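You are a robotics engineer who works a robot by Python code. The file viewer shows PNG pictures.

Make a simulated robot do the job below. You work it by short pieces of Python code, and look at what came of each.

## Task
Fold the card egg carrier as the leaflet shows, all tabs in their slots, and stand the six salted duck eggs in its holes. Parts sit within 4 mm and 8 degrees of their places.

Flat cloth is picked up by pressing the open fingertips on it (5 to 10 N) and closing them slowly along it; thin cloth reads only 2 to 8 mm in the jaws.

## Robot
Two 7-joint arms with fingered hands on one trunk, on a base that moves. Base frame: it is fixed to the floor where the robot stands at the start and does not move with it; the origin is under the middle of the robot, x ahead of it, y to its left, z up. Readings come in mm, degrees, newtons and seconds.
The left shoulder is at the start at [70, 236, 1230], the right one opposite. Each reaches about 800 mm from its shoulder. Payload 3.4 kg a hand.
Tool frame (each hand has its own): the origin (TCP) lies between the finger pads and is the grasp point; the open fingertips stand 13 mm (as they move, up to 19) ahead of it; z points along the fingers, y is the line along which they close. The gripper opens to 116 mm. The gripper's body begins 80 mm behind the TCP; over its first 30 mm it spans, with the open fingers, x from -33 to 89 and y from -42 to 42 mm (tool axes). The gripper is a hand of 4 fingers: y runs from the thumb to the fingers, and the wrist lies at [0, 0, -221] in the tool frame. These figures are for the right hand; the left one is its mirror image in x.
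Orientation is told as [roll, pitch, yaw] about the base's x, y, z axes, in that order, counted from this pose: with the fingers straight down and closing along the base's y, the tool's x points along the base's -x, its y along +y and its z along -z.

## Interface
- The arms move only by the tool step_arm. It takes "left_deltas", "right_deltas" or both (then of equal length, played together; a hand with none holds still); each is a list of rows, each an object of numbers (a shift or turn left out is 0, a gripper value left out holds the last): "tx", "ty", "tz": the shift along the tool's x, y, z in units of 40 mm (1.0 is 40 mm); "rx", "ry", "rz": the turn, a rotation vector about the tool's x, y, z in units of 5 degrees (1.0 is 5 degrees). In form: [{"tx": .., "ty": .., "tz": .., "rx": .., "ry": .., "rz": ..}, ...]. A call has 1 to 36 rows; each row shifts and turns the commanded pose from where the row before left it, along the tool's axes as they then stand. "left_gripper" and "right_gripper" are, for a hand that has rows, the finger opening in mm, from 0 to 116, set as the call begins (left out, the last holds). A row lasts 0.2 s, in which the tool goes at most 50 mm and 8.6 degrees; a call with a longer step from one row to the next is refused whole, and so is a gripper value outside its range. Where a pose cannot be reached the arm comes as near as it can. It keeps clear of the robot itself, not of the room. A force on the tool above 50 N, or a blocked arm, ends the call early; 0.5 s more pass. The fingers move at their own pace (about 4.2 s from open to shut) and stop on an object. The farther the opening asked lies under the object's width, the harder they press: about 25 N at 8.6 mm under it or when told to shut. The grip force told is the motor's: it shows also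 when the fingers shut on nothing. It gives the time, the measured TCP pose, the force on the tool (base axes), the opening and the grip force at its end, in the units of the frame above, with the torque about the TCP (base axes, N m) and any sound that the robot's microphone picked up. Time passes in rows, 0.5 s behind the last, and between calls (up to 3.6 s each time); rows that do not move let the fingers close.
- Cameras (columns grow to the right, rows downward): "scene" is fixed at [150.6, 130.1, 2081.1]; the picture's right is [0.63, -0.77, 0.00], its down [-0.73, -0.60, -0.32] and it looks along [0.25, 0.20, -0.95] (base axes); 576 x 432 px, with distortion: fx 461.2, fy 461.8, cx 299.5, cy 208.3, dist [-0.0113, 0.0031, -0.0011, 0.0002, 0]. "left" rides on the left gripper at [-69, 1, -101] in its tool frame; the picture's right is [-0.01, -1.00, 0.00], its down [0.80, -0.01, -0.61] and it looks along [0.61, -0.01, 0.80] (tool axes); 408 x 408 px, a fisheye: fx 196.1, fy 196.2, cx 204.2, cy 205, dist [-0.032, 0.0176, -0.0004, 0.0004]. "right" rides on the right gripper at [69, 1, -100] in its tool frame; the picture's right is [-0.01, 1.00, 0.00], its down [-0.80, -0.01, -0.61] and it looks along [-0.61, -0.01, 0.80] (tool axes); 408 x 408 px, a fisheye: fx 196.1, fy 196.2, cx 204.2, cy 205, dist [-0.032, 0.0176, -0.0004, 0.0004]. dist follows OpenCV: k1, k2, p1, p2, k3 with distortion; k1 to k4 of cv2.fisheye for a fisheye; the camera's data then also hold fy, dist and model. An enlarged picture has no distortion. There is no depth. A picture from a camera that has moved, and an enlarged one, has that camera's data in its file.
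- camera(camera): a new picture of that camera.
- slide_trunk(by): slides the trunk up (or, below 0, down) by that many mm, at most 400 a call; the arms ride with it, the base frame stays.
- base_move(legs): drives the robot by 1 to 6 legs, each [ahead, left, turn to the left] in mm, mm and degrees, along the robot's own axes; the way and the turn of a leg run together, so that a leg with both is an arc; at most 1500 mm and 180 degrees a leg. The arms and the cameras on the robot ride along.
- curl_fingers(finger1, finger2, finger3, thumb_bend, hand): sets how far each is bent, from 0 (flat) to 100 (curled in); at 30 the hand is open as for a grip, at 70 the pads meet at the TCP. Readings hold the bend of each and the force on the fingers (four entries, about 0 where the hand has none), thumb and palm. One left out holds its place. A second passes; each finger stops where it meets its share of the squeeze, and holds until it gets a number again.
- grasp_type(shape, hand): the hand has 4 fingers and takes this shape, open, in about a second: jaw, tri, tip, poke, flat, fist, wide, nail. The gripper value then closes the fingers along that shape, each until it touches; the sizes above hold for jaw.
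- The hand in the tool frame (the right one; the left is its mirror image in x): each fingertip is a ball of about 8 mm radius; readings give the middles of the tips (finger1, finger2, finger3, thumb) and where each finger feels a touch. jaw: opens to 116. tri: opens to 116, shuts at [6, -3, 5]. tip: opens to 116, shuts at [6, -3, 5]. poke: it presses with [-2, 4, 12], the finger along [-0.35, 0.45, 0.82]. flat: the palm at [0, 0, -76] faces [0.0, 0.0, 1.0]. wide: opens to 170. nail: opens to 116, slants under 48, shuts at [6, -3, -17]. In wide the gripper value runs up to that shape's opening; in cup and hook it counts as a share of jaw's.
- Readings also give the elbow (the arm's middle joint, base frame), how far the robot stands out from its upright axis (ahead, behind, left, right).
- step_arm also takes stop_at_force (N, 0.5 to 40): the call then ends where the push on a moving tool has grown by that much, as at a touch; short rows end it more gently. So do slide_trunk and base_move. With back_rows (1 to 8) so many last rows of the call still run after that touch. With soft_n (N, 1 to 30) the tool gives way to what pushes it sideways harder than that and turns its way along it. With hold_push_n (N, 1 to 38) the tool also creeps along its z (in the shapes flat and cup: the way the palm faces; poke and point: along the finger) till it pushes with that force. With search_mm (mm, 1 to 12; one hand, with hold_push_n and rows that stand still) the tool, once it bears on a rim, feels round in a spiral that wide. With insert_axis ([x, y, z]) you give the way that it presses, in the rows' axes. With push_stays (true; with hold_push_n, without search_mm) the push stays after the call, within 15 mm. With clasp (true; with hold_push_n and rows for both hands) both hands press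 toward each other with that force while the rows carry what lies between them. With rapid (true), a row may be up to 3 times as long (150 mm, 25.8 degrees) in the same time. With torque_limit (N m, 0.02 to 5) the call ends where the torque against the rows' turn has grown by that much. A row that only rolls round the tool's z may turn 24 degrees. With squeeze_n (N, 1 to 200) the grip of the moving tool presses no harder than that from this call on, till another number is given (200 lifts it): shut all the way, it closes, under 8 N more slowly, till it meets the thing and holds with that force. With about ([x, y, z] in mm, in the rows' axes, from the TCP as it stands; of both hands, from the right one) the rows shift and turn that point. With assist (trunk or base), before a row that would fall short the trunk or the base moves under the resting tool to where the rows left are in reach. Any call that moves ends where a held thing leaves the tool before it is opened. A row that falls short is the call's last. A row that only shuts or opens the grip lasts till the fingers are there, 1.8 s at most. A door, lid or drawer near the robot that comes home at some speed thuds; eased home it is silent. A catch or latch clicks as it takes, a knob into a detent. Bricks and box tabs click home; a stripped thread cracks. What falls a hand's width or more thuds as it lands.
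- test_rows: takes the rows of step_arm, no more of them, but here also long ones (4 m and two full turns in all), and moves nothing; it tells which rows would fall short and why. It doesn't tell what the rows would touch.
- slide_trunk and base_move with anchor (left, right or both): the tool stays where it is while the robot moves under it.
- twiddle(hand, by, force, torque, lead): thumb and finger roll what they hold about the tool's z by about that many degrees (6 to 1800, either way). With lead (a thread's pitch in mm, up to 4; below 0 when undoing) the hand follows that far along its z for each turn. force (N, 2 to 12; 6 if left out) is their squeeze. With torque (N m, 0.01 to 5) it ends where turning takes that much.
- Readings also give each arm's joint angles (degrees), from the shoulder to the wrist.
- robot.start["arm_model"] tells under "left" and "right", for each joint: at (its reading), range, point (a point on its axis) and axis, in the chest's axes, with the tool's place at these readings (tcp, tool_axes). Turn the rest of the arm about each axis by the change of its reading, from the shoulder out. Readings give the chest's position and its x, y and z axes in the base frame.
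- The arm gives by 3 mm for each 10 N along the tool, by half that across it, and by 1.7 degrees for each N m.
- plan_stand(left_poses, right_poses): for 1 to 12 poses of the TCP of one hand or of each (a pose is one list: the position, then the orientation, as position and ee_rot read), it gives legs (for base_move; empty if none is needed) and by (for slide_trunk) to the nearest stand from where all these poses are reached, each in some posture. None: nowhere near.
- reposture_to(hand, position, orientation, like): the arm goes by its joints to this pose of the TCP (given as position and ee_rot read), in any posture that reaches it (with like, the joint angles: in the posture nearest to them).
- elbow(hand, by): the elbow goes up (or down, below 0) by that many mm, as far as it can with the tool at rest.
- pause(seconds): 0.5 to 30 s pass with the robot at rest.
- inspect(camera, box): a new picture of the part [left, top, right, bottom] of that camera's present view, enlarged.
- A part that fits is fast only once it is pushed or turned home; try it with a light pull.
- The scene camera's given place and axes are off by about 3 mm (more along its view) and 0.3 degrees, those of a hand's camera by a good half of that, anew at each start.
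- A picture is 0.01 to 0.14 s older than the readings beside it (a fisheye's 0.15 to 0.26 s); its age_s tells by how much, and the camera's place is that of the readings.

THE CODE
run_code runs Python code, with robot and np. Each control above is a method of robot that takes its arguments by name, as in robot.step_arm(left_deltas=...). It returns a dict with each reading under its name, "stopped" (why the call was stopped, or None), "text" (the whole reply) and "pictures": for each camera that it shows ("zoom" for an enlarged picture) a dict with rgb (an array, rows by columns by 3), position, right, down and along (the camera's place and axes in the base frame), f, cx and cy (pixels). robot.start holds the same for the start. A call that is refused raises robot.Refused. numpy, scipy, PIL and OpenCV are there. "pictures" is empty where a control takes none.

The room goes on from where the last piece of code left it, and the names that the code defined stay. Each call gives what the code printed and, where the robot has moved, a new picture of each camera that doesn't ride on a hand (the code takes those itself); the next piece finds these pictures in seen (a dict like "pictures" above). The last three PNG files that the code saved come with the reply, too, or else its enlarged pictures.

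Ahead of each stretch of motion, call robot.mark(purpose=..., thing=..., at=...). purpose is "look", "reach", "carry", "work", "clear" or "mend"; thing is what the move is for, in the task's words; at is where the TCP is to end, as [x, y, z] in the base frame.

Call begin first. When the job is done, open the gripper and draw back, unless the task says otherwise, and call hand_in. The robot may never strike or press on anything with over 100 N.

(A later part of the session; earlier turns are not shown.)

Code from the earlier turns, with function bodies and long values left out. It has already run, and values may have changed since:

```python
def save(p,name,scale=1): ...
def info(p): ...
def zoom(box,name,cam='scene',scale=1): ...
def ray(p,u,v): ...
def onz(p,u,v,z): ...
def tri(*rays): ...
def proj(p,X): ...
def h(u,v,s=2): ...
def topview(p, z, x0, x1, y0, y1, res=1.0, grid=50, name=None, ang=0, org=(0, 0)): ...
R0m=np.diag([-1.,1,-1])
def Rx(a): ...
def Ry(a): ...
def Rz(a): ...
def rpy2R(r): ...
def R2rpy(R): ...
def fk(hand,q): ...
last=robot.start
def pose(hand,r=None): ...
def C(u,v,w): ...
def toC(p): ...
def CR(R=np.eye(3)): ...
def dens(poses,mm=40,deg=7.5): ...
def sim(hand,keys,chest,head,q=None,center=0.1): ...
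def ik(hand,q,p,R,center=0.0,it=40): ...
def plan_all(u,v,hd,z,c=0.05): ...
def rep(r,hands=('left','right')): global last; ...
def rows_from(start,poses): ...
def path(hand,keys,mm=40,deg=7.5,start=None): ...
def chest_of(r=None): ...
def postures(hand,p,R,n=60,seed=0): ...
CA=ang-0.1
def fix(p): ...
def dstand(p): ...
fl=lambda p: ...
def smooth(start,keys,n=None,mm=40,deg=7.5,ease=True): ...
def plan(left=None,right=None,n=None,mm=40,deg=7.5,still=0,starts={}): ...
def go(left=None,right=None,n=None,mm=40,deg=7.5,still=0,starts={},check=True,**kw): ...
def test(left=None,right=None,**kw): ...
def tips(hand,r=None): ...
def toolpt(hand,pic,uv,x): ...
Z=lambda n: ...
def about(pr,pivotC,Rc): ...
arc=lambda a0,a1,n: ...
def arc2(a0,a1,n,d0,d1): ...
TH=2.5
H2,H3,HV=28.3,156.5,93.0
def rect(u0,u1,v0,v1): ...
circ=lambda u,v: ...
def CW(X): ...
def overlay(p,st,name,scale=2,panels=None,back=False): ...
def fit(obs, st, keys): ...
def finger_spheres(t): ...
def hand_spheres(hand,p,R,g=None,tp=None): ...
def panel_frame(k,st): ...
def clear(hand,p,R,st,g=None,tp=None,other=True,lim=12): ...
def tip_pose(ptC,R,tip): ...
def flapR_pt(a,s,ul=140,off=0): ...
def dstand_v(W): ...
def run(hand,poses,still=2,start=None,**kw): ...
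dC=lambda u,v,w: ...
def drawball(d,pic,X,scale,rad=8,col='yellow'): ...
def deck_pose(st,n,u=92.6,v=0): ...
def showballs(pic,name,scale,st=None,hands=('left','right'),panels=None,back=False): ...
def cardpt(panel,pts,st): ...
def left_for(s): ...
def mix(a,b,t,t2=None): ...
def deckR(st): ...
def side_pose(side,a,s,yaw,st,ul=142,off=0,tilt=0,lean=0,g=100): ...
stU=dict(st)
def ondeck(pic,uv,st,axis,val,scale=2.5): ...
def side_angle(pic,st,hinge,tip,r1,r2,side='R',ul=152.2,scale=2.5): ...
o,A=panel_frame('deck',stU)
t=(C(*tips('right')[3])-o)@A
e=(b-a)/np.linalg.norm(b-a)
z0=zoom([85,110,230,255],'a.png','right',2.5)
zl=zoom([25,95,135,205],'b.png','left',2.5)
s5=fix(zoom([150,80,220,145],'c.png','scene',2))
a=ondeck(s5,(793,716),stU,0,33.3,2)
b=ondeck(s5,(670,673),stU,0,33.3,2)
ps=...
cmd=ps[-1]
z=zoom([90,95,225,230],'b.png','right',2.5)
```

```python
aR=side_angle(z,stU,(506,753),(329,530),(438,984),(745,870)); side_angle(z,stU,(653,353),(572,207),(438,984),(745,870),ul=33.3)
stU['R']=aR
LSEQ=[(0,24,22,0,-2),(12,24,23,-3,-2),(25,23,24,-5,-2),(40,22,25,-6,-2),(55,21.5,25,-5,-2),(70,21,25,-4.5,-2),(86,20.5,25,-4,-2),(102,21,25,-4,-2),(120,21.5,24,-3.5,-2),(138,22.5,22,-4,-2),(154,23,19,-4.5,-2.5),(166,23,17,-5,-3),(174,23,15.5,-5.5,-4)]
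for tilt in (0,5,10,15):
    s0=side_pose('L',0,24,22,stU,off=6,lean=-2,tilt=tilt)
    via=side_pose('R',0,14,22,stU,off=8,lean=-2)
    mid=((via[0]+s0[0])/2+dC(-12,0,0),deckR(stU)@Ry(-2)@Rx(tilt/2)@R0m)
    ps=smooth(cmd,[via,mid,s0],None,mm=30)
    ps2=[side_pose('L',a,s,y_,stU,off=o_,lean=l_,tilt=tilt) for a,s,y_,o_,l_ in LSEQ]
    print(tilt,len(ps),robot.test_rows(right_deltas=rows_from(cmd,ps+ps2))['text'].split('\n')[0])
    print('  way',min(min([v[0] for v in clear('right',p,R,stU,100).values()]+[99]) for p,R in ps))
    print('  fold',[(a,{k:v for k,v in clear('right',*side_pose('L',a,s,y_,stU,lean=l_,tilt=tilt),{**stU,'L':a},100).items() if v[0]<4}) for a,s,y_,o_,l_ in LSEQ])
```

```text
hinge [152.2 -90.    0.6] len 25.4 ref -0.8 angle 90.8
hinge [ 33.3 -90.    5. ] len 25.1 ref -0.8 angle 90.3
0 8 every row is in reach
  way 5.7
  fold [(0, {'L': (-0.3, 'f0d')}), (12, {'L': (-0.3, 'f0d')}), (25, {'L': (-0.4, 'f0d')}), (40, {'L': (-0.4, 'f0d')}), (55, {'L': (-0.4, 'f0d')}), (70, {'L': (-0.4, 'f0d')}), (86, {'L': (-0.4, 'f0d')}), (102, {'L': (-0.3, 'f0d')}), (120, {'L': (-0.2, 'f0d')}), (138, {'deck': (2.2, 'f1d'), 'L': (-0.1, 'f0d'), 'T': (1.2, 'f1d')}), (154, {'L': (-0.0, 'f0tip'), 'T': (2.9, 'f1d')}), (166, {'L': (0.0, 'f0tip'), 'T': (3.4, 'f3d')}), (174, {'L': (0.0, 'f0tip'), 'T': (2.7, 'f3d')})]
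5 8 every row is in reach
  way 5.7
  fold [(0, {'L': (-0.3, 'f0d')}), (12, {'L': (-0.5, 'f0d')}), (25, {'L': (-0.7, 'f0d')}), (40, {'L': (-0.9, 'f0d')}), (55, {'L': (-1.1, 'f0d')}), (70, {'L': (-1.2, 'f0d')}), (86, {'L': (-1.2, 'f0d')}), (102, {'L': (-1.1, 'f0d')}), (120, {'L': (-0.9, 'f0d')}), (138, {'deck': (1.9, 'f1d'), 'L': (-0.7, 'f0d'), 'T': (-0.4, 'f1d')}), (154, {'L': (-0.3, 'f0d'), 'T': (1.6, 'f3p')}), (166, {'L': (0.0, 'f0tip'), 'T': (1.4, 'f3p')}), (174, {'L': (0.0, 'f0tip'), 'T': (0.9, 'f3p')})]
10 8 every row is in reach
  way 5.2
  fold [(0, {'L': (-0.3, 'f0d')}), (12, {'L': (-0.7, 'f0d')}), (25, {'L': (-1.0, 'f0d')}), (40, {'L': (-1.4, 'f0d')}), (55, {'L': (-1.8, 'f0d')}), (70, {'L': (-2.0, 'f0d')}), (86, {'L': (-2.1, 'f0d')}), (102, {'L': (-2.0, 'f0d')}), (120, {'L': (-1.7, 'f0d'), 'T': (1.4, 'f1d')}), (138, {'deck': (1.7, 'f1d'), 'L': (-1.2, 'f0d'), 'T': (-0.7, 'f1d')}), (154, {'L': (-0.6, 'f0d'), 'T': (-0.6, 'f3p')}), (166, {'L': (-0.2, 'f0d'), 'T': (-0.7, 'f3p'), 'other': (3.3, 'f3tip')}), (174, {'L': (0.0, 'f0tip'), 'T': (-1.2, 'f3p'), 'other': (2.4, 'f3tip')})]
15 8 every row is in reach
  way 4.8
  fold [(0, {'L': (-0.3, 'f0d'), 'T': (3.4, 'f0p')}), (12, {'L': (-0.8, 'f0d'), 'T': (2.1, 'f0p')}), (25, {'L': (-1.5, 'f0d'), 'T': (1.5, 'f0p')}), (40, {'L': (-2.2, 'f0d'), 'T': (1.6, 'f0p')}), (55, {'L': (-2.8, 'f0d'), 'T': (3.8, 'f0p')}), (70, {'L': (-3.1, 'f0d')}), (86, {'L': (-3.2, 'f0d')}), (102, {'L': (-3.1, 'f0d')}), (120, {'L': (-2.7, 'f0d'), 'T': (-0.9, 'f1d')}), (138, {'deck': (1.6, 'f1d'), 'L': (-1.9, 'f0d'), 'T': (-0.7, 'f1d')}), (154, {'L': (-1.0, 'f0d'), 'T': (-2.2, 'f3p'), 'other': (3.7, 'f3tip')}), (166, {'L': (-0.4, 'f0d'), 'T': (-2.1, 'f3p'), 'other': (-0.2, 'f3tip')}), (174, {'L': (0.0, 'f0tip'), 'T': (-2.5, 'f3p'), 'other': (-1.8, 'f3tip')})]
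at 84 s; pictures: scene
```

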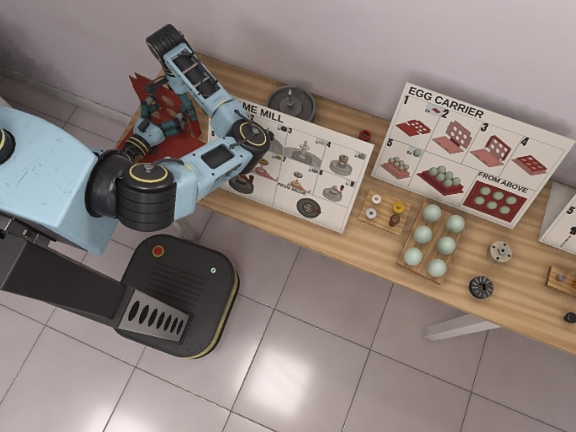

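```python
s0=side_pose('L',0,24,22,stU,off=6,lean=-2)
via=side_pose('R',0,14,22,stU,off=8,lean=-2)
mid=((via[0]+s0[0])/2+dC(-10,0,0),deckR(stU)@Ry(-2)@R0m)
ps=smooth(cmd,[via,mid,s0],None,mm=30)
robot.mark(purpose='reach',thing='left flap of the card egg carrier',at=fl(s0[0]))
r=run('right',ps,still=1,start=cmd); cmd=ps[-1]; print(toC(cmd[0]),toC(r['right_elbow']))
z=zoom([225,95,345,215],'b.png','right',2.5); showballs(z,'b.png',2.5,stU,panels=['deck','L','T'])
o,A=panel_frame('deck',stU); print((C(*tips('right')[0])-o)@A)
```

```text
t 86.4 stopped: None
left C [10.4 14.3 90.5] base [465.  857.8 942.5] rpyC [   0.    84.6 -179.2] F_C [ 0.6 -0.6  3.4] M [-0.09, 0.11, 0.08] grip 74.6 24.5 ff [28.7, 32.3, 31.6, 0.1, 29.1, 0.1] q [12.7, 20.3, -78.4, 86.5, -77.5, -61.4, 19.9]
right C [ 61.7  87.6 146. ] base [505.  937.8 998. ] rpyC [-0.1  0.4 23.8] F_C [ 0.5 -0.7  0.1] M [0.04, -0.01, 0.0] grip 98.7 0.2 ff [0.1, 0.0, 0.0, 0.0, 0.0, 0.0] q [63.7, -8.4, -71.6, 50.3, 56.2, -89.4, -47.3]
  * left_touch [[-15.1, 42.9, -2.7], [14.8, 43.4, -2.1], [15.0, -44.1, -4.7], [-16.2, -41.3, -3.2]]
  * right joints allow a turn about the tool's z of [230.0, -120.0]
[ 61.3  85.8 144.9] [ -82.  -179.9  390.1]
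[142.7 118.4 -17.1]
at 86 s; pictures: scene, b.png
```

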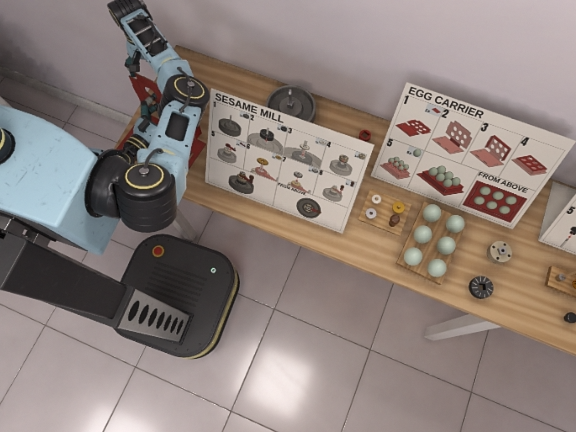

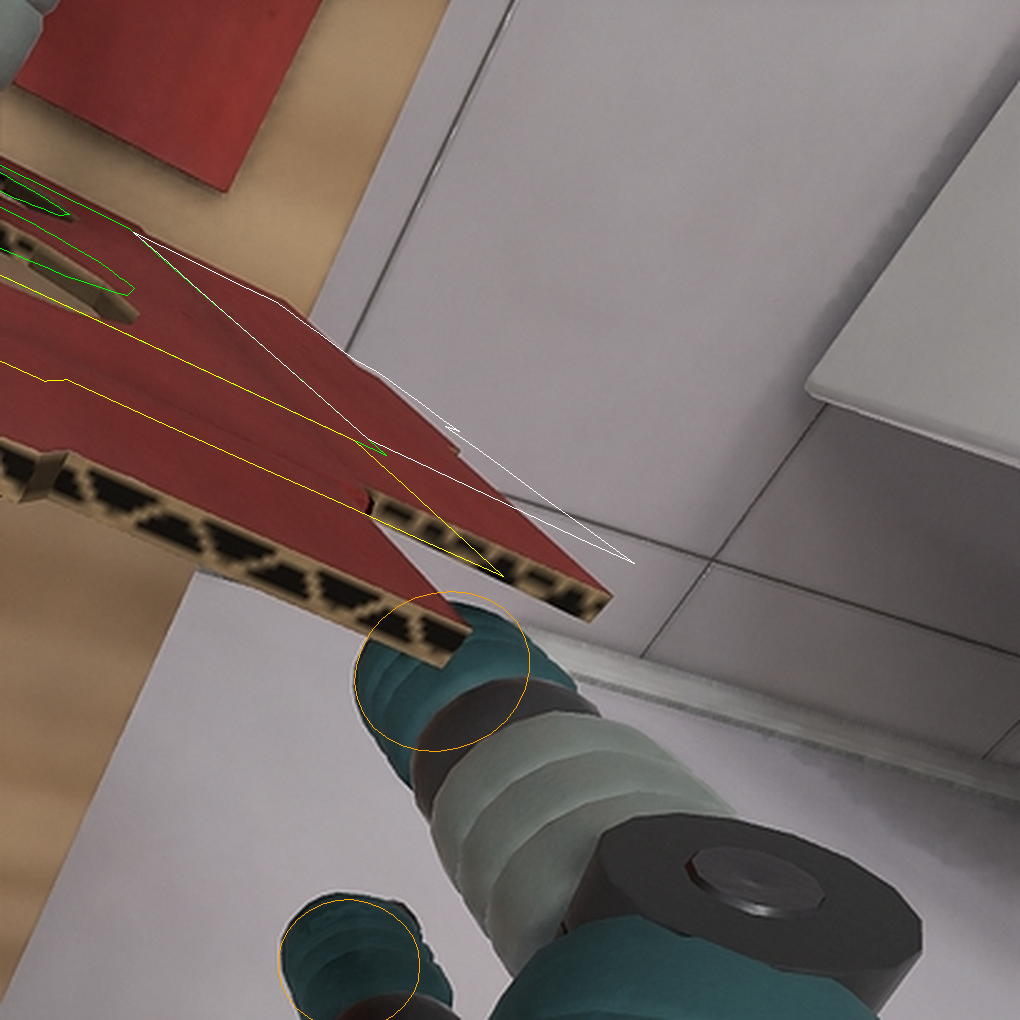

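```python
e=ondeck(z,(614,597),stU,0,152.2); print(e, ondeck(z,(372,489),stU,0,152.2), ondeck(z,(475,629),stU,0,183.7))
o,A=panel_frame('deck',stU)
sh=Rz(-CA)@(A@np.array([0,e[1]-120.7,e[2]])); print(sh)
stV=dict(stU,du=stU['du']+sh[0]-0.3,dv=stU['dv']+sh[1]-1.2)
ps=[side_pose('L',a,s,y_,stV,off=o_,lean=l_) for a,s,y_,o_,l_ in LSEQ[:-1]]
robot.mark(purpose='work',thing='fold the left flap of the card egg carrier',at=fl(ps[-1][0]))
r=run('right',ps,still=2,start=cmd); cmd=ps[-1]
z0=zoom([180,110,325,255],'a.png','right',2.5)
zl=zoom([275,95,385,205],'b.png','left',2.5)
s5=fix(zoom([118,62,188,127],'c.png','scene',2))
```

```text
[152.2 121.4  -3. ] [152.2  95.7  -3.1] [183.7  90.7  -3.2]
[ 2.9  0.8 -0.1]
t 89.8 stopped: None
left C [11.8 12.8 89.4] base [466.6 856.5 941.4] rpyC [   0.3   84.5 -179. ] F_C [ 3.4 -2.3  2.8] M [-0.19, 0.2, -0.05] grip 74.7 25.3 ff [30.6, 34.3, 32.7, 0.0, 30.3, 0.0] q [12.9, 20.3, -78.3, 86.5, -77.2, -60.9, 19.9]
right C [ 32.5  34.9 148.3] base [ 483.8  881.4 1000.3] rpyC [-0.3 -0.5 19.4] F_C [-2.1  1.9  1. ] M [0.07, 0.02, 0.08] grip 98.8 0.0 ff [3.5, 0.1, 0.0, 0.0, 0.1, 0.0] q [57.5, 6.5, -70.9, 76.4, 54.5, -94.9, -34.6]
  * left_mean force [4.67, -2.1, 2.46]
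  * left_touch [[-15.7, 43.7, -2.2], [14.8, 45.6, -2.2], [15.3, -43.6, -3.6], [-15.9, -42.3, -2.9]]
  * right_mean force [-3.85, 1.85, 1.0]
  * right_touch [[12.6, 52.7, 4.4], None, None, None]
  * right joints allow a turn about the tool's z of [230.0, -140.0]
at 90 s; pictures: scene, a.png, b.png, c.png
```

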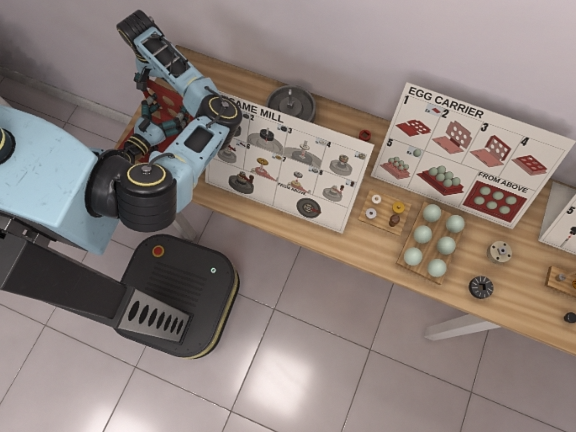

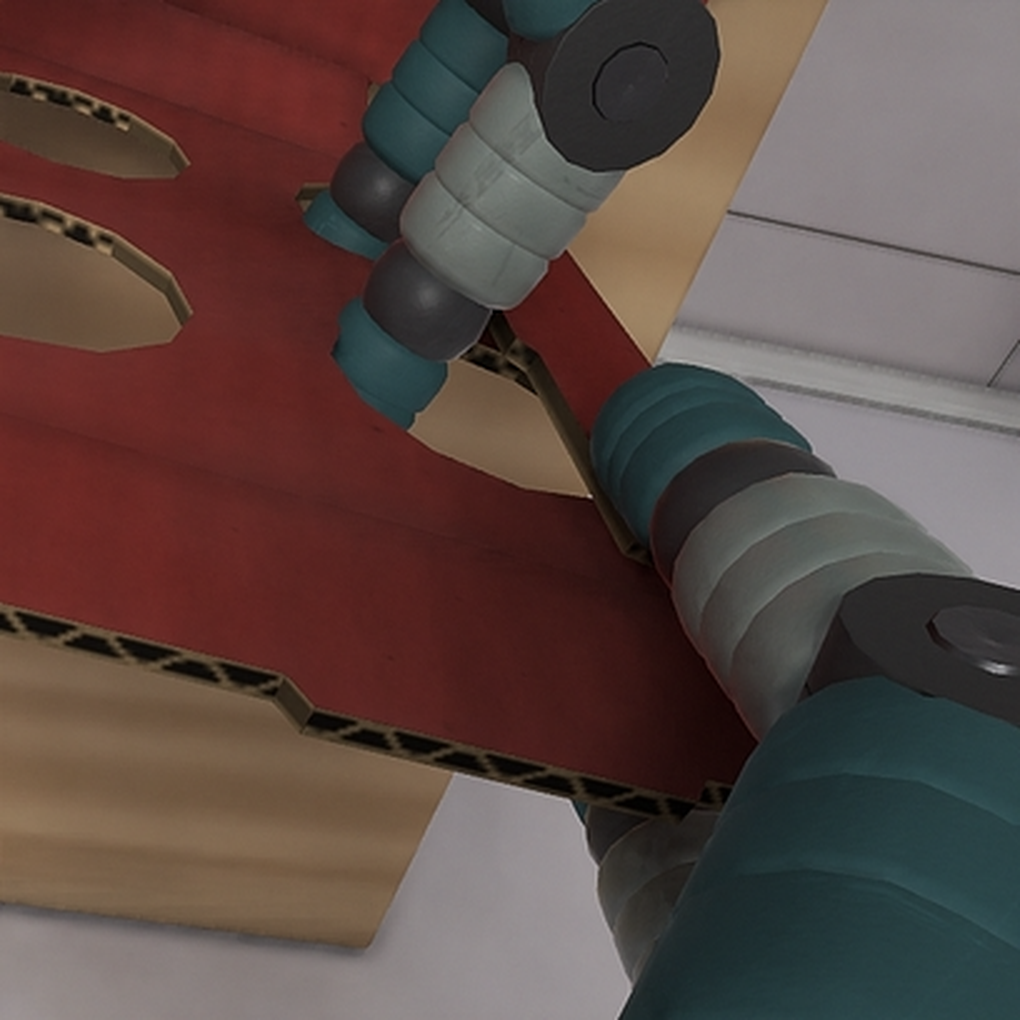

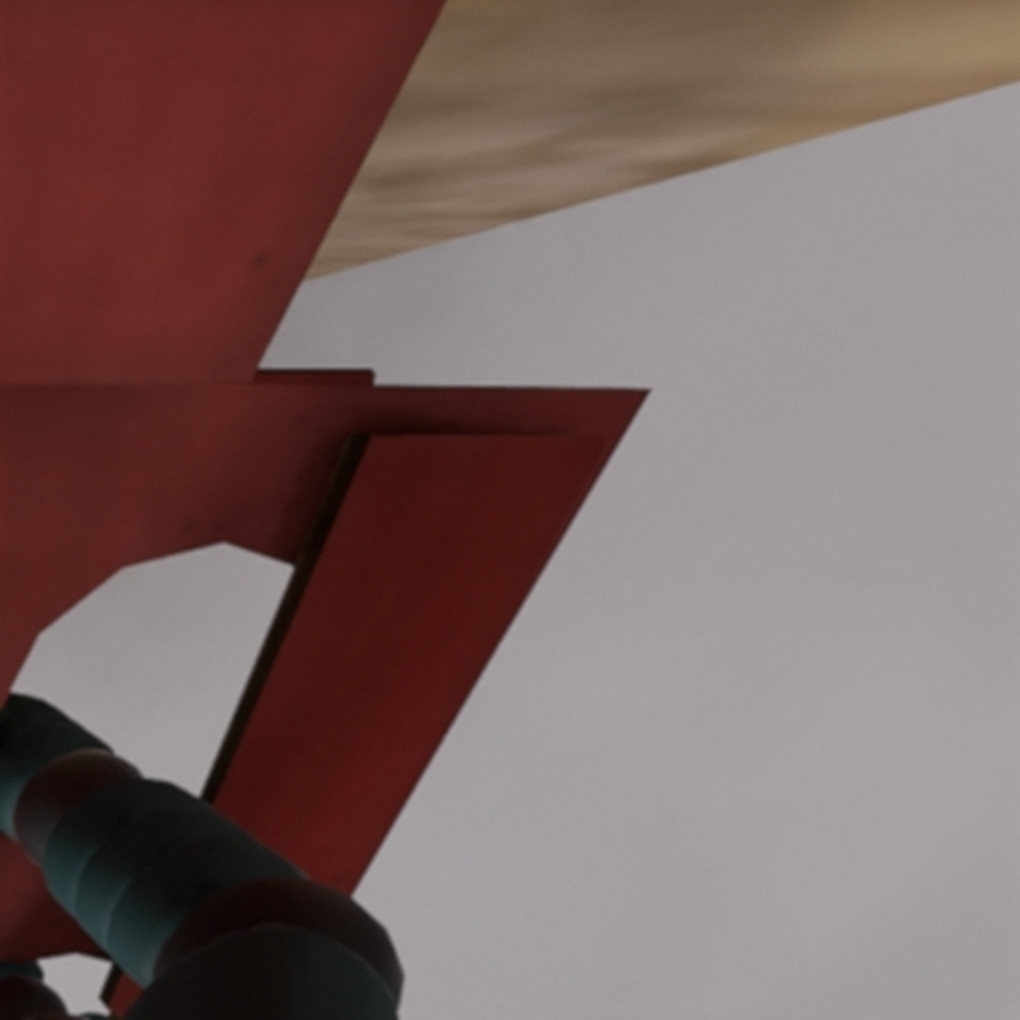

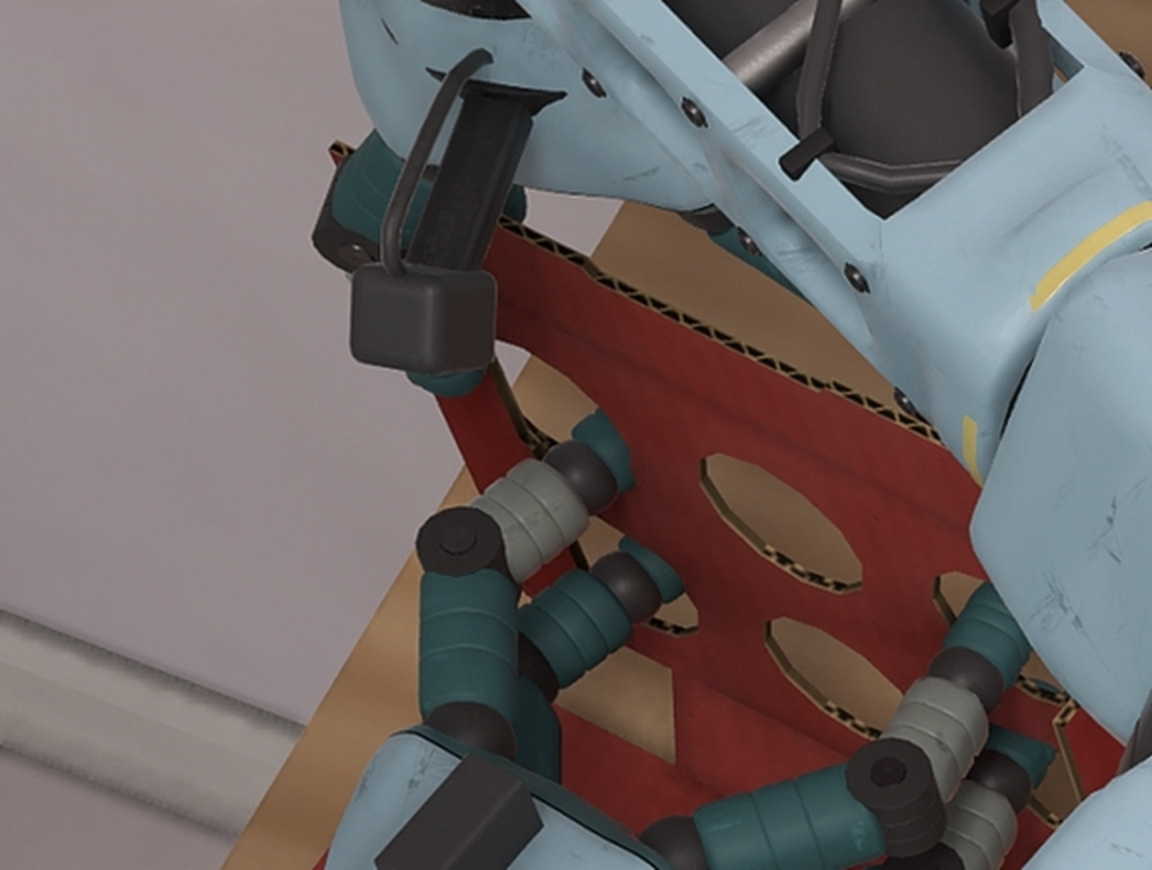

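```python
ps=[side_pose('L',a,s,y_,stV,off=o_,lean=l_) for a,s,y_,o_,l_ in [(152,22.5,19,-2,-3),(136,22,21,-1.5,-2),(120,21,24,-1,-2),(104,20,25,0,-2),(90,19,25,4,-2)]]
r=run('right',ps,still=1,start=cmd); cmd=ps[-1]
z=zoom([185,95,320,230],'a.png','right',2.5)
L2=robot.camera(camera='left')['pictures']['left']; save(L2,'b.png',3)
R2=robot.camera(camera='right')['pictures']['right']; save(R2,'c.png',3)
```

```text
t 91.6 stopped: None
left C [10.  13.9 90.7] base [464.6 857.3 942.7] rpyC [   0.6   84.6 -178.8] F_C [-0.1 -1.5  3.8] M [-0.17, 0.1, -0.1] grip 74.6 24.7 ff [29.5, 33.2, 32.3, 0.0, 30.2, 0.1] q [12.8, 20.4, -78.4, 86.6, -77.5, -61.2, 20.0]
right C [ 32.4  75.3 147.8] base [477.8 921.3 999.8] rpyC [-0.3  0.6 27. ] F_C [ 0.6 -0.1  0.8] M [-0.01, -0.03, -0.03] grip 98.9 0.1 ff [0.0, 0.0, 0.1, 0.0, 0.0, 0.1] q [61.2, -2.8, -73.3, 63.7, 56.5, -92.5, -43.5]
  * left_touch [[-14.9, 42.7, -2.3], [15.6, 44.7, -2.5], [15.2, -43.9, -4.6], [-16.1, -42.1, -2.6]]
  * right joints allow a turn about the tool's z of [220.0, -130.0]
at 92 s; pictures: scene, a.png, b.png, c.png
```

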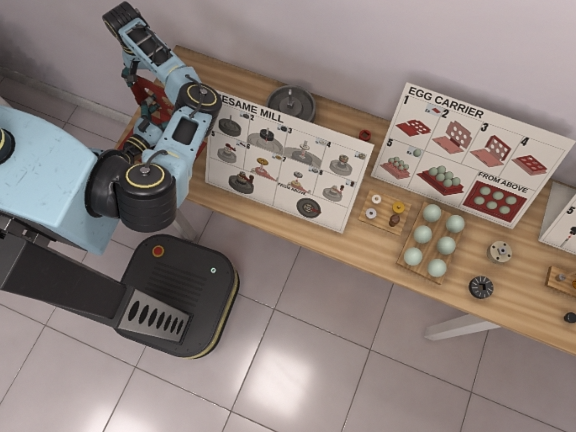

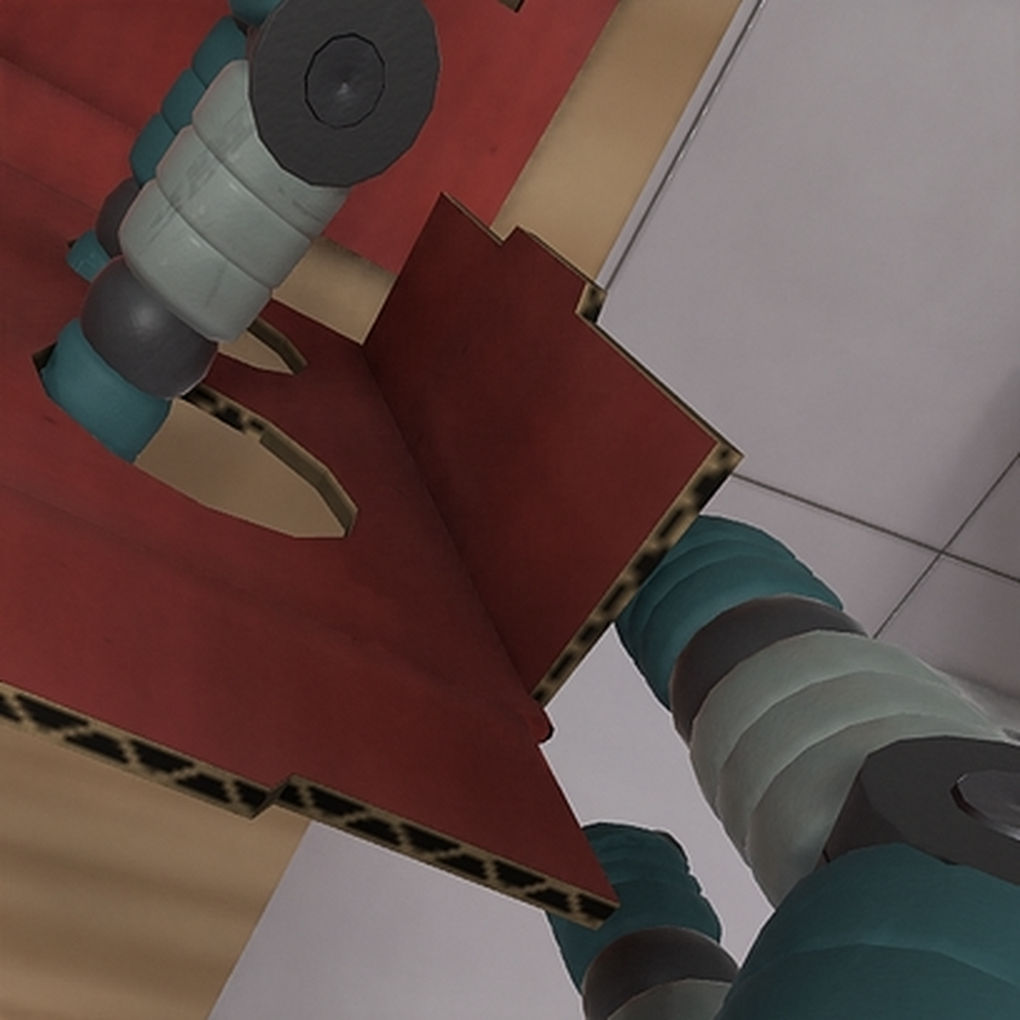

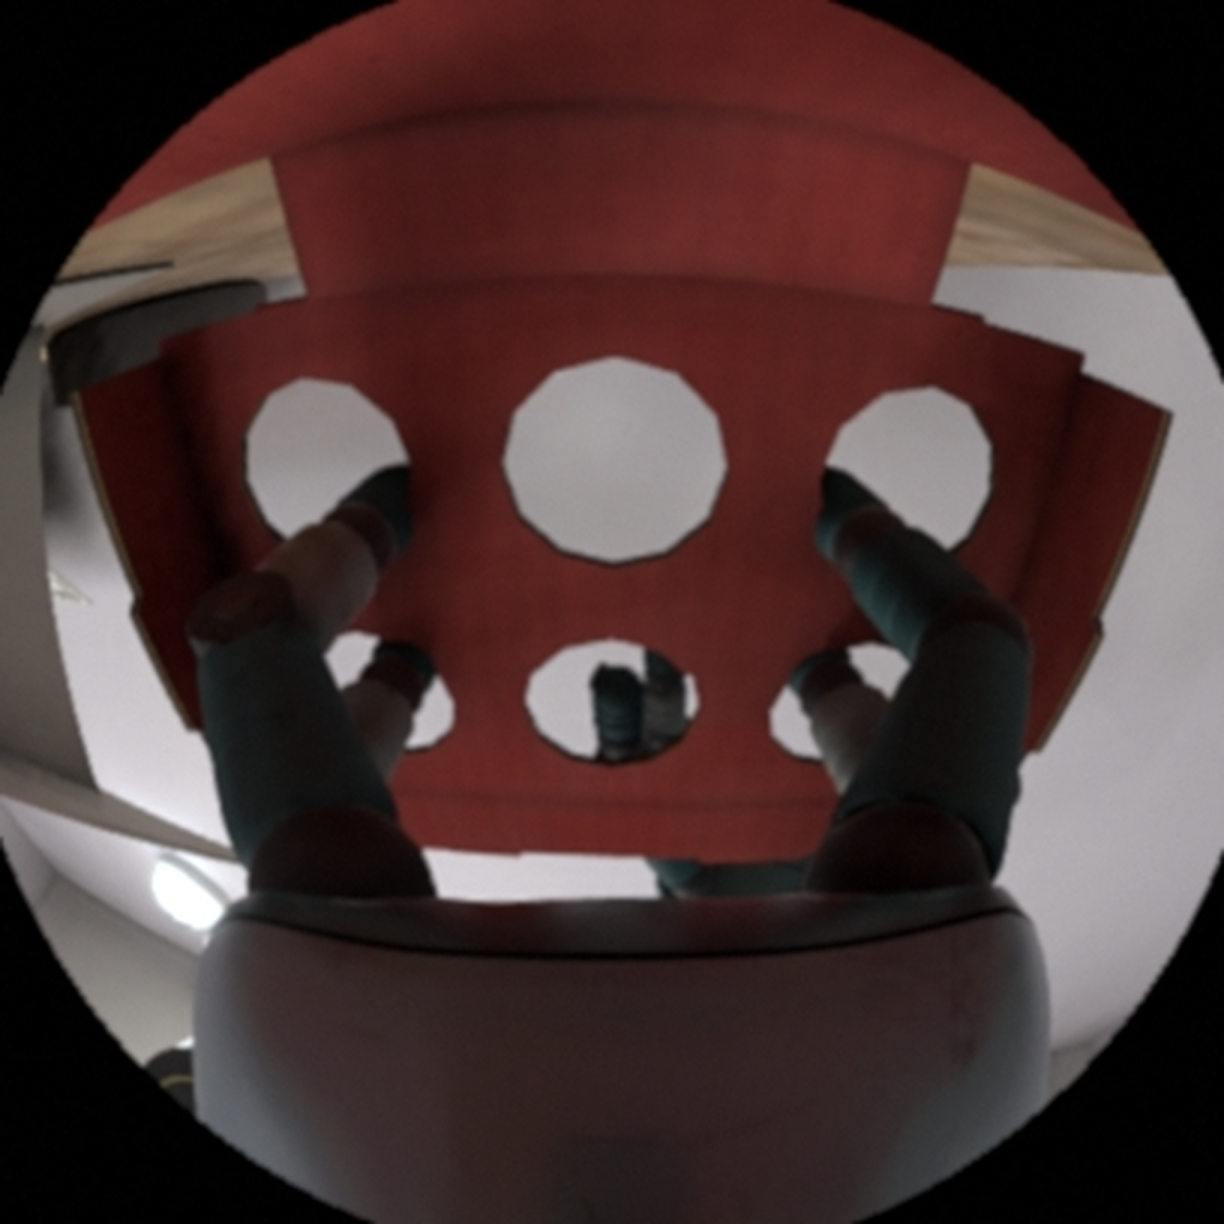

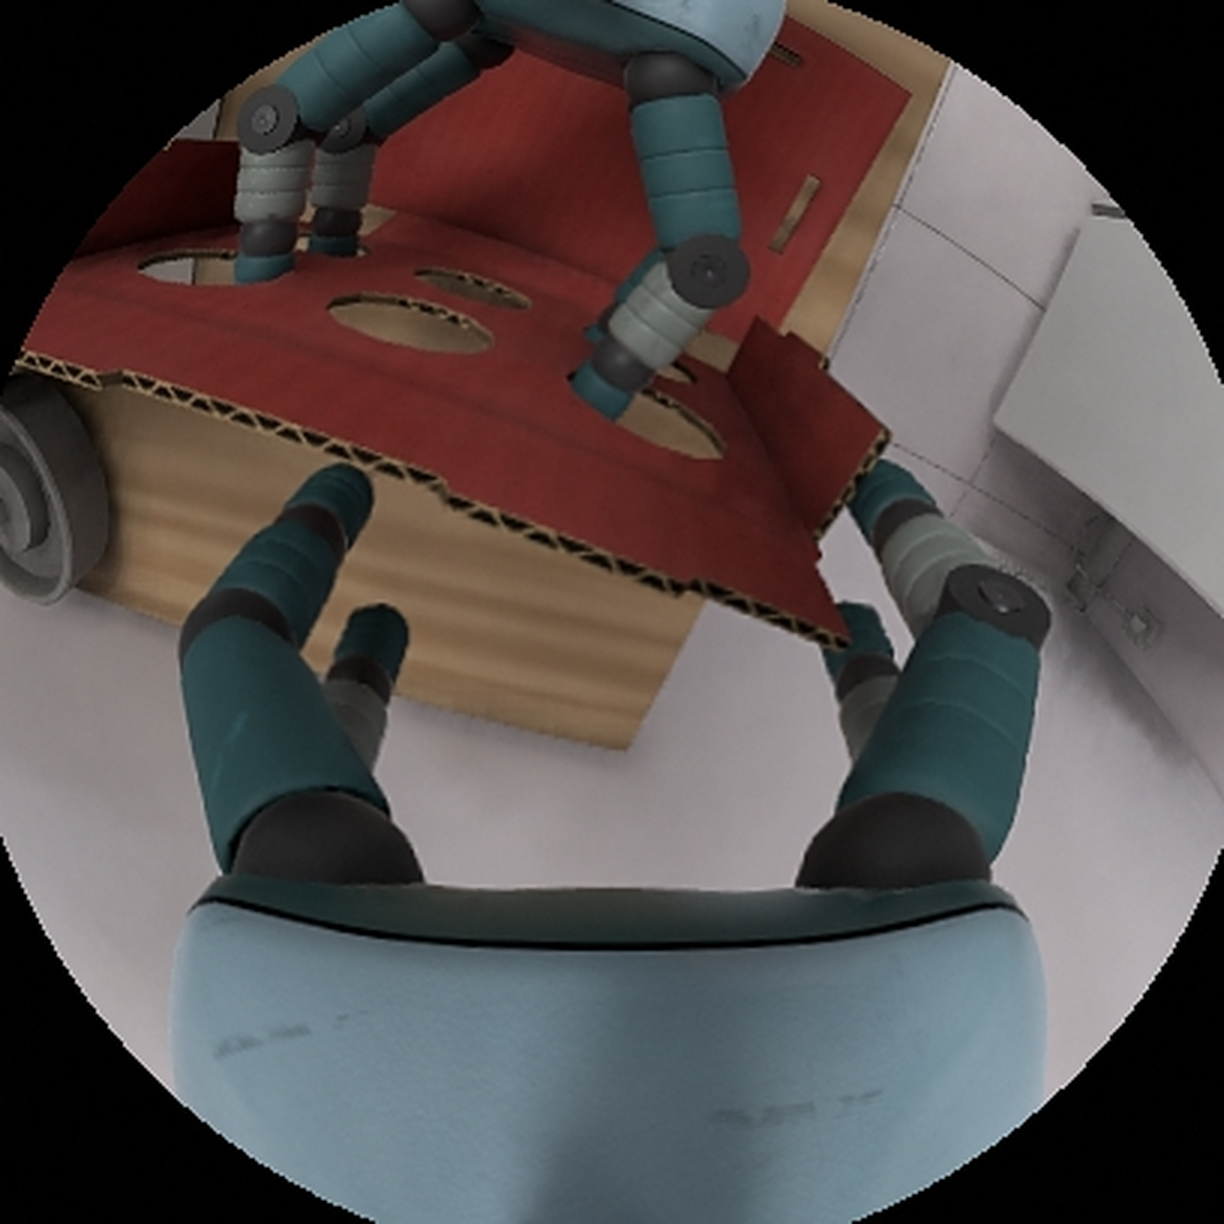

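```python
aL=side_angle(z,stU,(530,692),(717,442),(289,772),(619,906),side='L'); side_angle(z,stU,(363,344),(440,195),(289,772),(619,906),side='L',ul=33.3)
print('T corner',ondeck(z,(619,906),stU,0,183.7),'flap tip inner',ondeck(z,(717,442),stU,0,152.2),'outer',ondeck(z,(742,456),stU,0,152.2),'deck corner',ondeck(z,(551,716),stU,0,156.5))
```

```text
hinge [152.2  90.7   3. ] len 25.9 ref -0.0 angle 91.9
hinge [33.3 91.   3.1] len 25.1 ref -0.0 angle 92.1
T corner [183.7  89.1   2.9] flap tip inner [152.2  89.9  28.9] outer [152.2  92.6  28.9] deck corner [156.5  91.5   3.4]
at 92 s; pictures: none, as the robot has not moved
```

```python
stU['L']=92.0
stT=dict(stU,du=stU['du']-1.5)
def top_pose(a,s,st,off=0,lean=-2,dn=0,g=100):
    R=deckR(st)@Ry(lean)@R0m; A=panel_frame('deck',st)[1]
    pt=CW(cardpt('T',[H3+s,0,-TH-8-off],{**st,'T':a}))[0]+A[:,2]*dn
    return (pt-R@np.array([19,0,5]),R)
s0=top_pose(0,24,stT,off=4)
via=side_pose('L',0,12,20,stV,off=7,lean=-2,ul=150)
ps=smooth(cmd,[via,s0],None,mm=25)
print([clear('right',p,R,stT,100) for p,R in ps])
print([clear('right',*top_pose(a,22,stT),{**stT,'T':a},100,lim=6) for a in (60,100,120,140,160,175)])
ps+=[top_pose(a,s,stT,dn=dn) for a,s,dn in [(0,24,1),(6,24,6),(15,24,10),(27,23,10),(40,22,9)]]
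robot.mark(purpose='work',thing='fold the front flap of the card egg carrier',at=fl(top_pose(172,22,stT)[0]))
r=run('right',ps,still=2,start=cmd); cmd=ps[-1]
R2=robot.camera(camera='right')['pictures']['right']; showballs(R2,'b.png',3,{**stT,'T':40},panels=['deck','R','T','L'])
s5=fix(zoom([118,62,218,142],'c.png','scene',2))
```

```text
[{'deck': (5.3, 'f0d'), 'L': (5.3, 'f0d'), 'T': (5.2, 'f0d')}, {}, {}, {'T': (10.2, 'f0d')}, {'T': (3.8, 'f3d')}]
[{'T': (0.0, 'f3tip')}, {'T': (0.0, 'f3tip')}, {'deck': (3.2, 'f2tip'), 'T': (0.0, 'f0tip')}, {'deck': (4.9, 'f2d'), 'T': (-0.0, 'f0tip'), 'other': (16.6, 'f0tip')}, {'T': (-0.0, 'f0tip'), 'other': (10.6, 'f0tip')}, {'deck': (4.4, 'f0tip'), 'T': (0.0, 'f0tip'), 'other': (7.7, 'f0tip')}]
t 94.6 stopped: None
left C [ 8.3 13.3 89.5] base [463.  856.5 941.5] rpyC [  -0.2   85.1 -179.4] F_C [-4.9  0.   3. ] M [-0.07, -0.15, 0.1] grip 73.8 23.9 ff [27.9, 30.0, 29.9, 0.1, 28.2, 0.0] q [12.6, 20.3, -78.7, 86.3, -78.0, -61.6, 20.4]
right C [ 13.3  13.7 183.7] base [ 467.9  857.6 1035.7] rpyC [-0.3  0.5  1.8] F_C [ 3.6 -0.3  1. ] M [-0.02, 0.02, -0.08] grip 100.3 0.1 ff [2.5, 0.1, 0.0, 0.0, 1.4, 0.0] q [56.4, 11.0, -66.6, 87.9, 56.0, -102.7, -13.7]
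  * left_mean force [-5.3, -1.12, 2.99]
  * left_touch [[-14.6, 42.7, -3.3], [14.4, 45.0, -8.2], [15.1, -43.9, -9.5], [-16.4, -42.1, -4.5]]
  * right_mean force [4.14, 0.36, 1.16]
  * right_touch [[24.4, 57.8, 6.0], None, None, [25.3, -57.7, 7.7]]
  * right joints allow a turn about the tool's z of [200.0, -160.0]
at 95 s; pictures: scene, b.png, c.png
```

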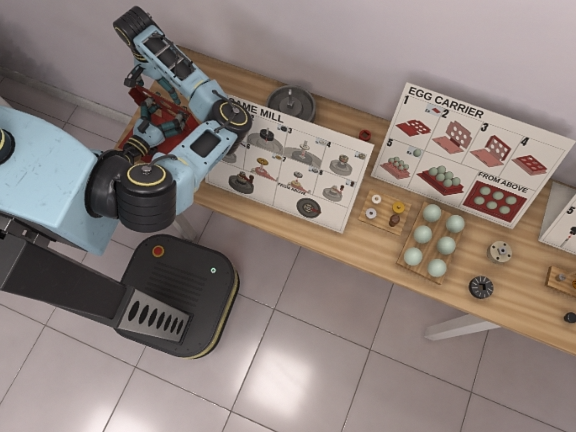

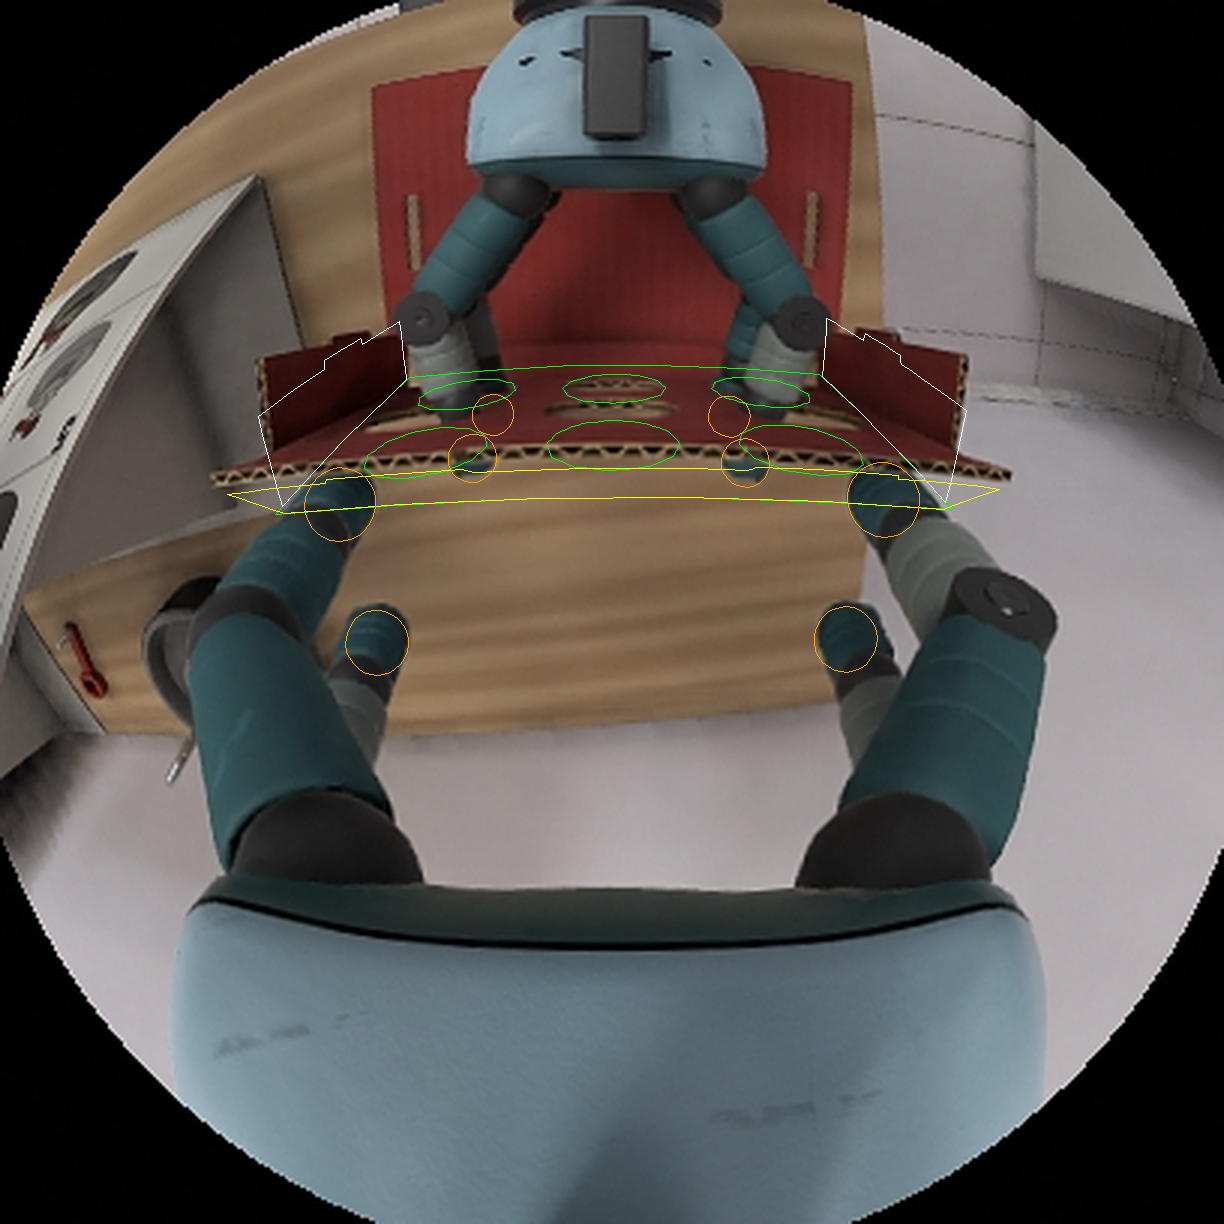

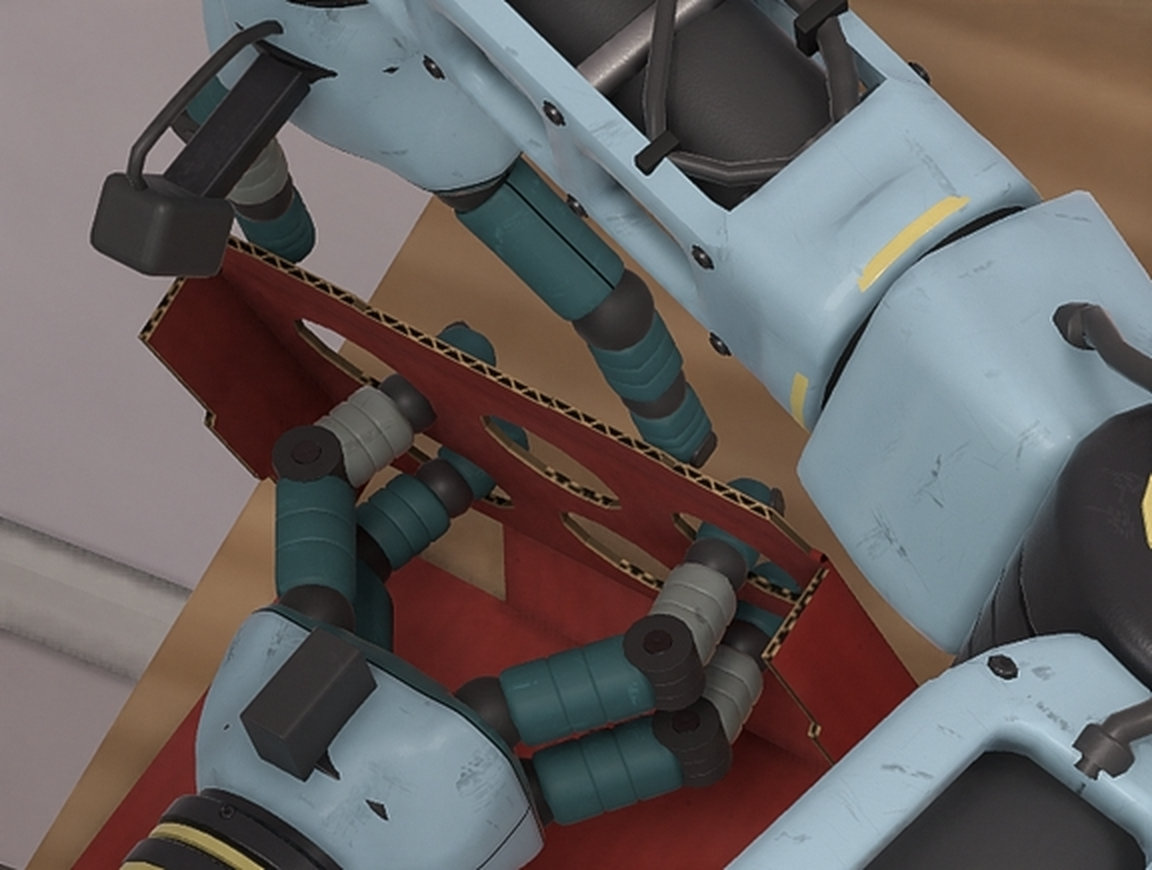

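```python
HW=-1.4; TH=2.8
L2=robot.camera(camera='left')['pictures']['left']; save(L2,'a.png',3)
print(last['left_fingertips'],last['right_fingertips'])
ob=[(R2,h(266,358,3),'R',(152.2,-120.7,0)),(R2,h(956,354,3),'L',(152.2,120.7,0)),(R2,h(211,475,3),'T',(183.7,-90,0)),(R2,h(1011,470,3),'T',(183.7,90,0)),(R2,h(372,89,3),'base',(-145.3,-111,0)),(R2,h(851,84,3),'base',(-145.3,111,0)),
 (s5,h(147,342),'L',(152.2,120.7,0)),(s5,h(762,656),'R',(152.2,-120.7,0)),(s5,h(768,519),'T',(183.7,-90,0)),(s5,h(504,536),'wall',(H2,55,0)),(s5,h(505,601),'base',(0,55,0)),(s5,h(260,479),'L',(33.3,120.7,0))]
st=fit(ob,stU,['du','dv','dw','yaw','a1','a2','T'])
o,A=panel_frame('T',st); print((CW(tips('right'))-o)@A)
o,A=panel_frame('deck',st); print((CW(tips('left'))-o)@A)
overlay(s5,st,'c.png')
```

```text
[[-18.9, 45.5, 4.8], [19.2, 45.3, 4.5], [19.0, -43.5, 5.4], [-19.5, -44.4, 4.7]] [[18.9, 57.9, 4.4], [-18.9, 57.3, 4.1], [-19.0, -57.7, 4.0], [18.2, -58.0, 5.6]]
{'du': -0.7, 'dv': 14.9, 'dw': 4.6, 'yaw': 2.0, 'a1': 70.7, 'a2': 26.5, 'T': 9.9} res mm [-1.1  2.1  4.   1.5 -0.1  0.8  3.4  0.5 -0.6  0.3  3.4  0.2 -1.7 -1.  -3.1 -2.5 -3.8 -0.6 -4.1 -3.8 -1.4 -2.  19.1 18.3]
[[177.   56.3  -9.8]
 [165.9  55.5 -45.9]
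 [166.7 -59.5 -45.7]
 [176.4 -59.6  -9.8]]
[[ 68.1 -47.4  -8.2]
 [105.4 -47.3 -15.9]
 [104.8  41.5 -18.6]
 [ 67.3  42.5  -9.9]]
at 95 s; pictures: a.png, c.png
```

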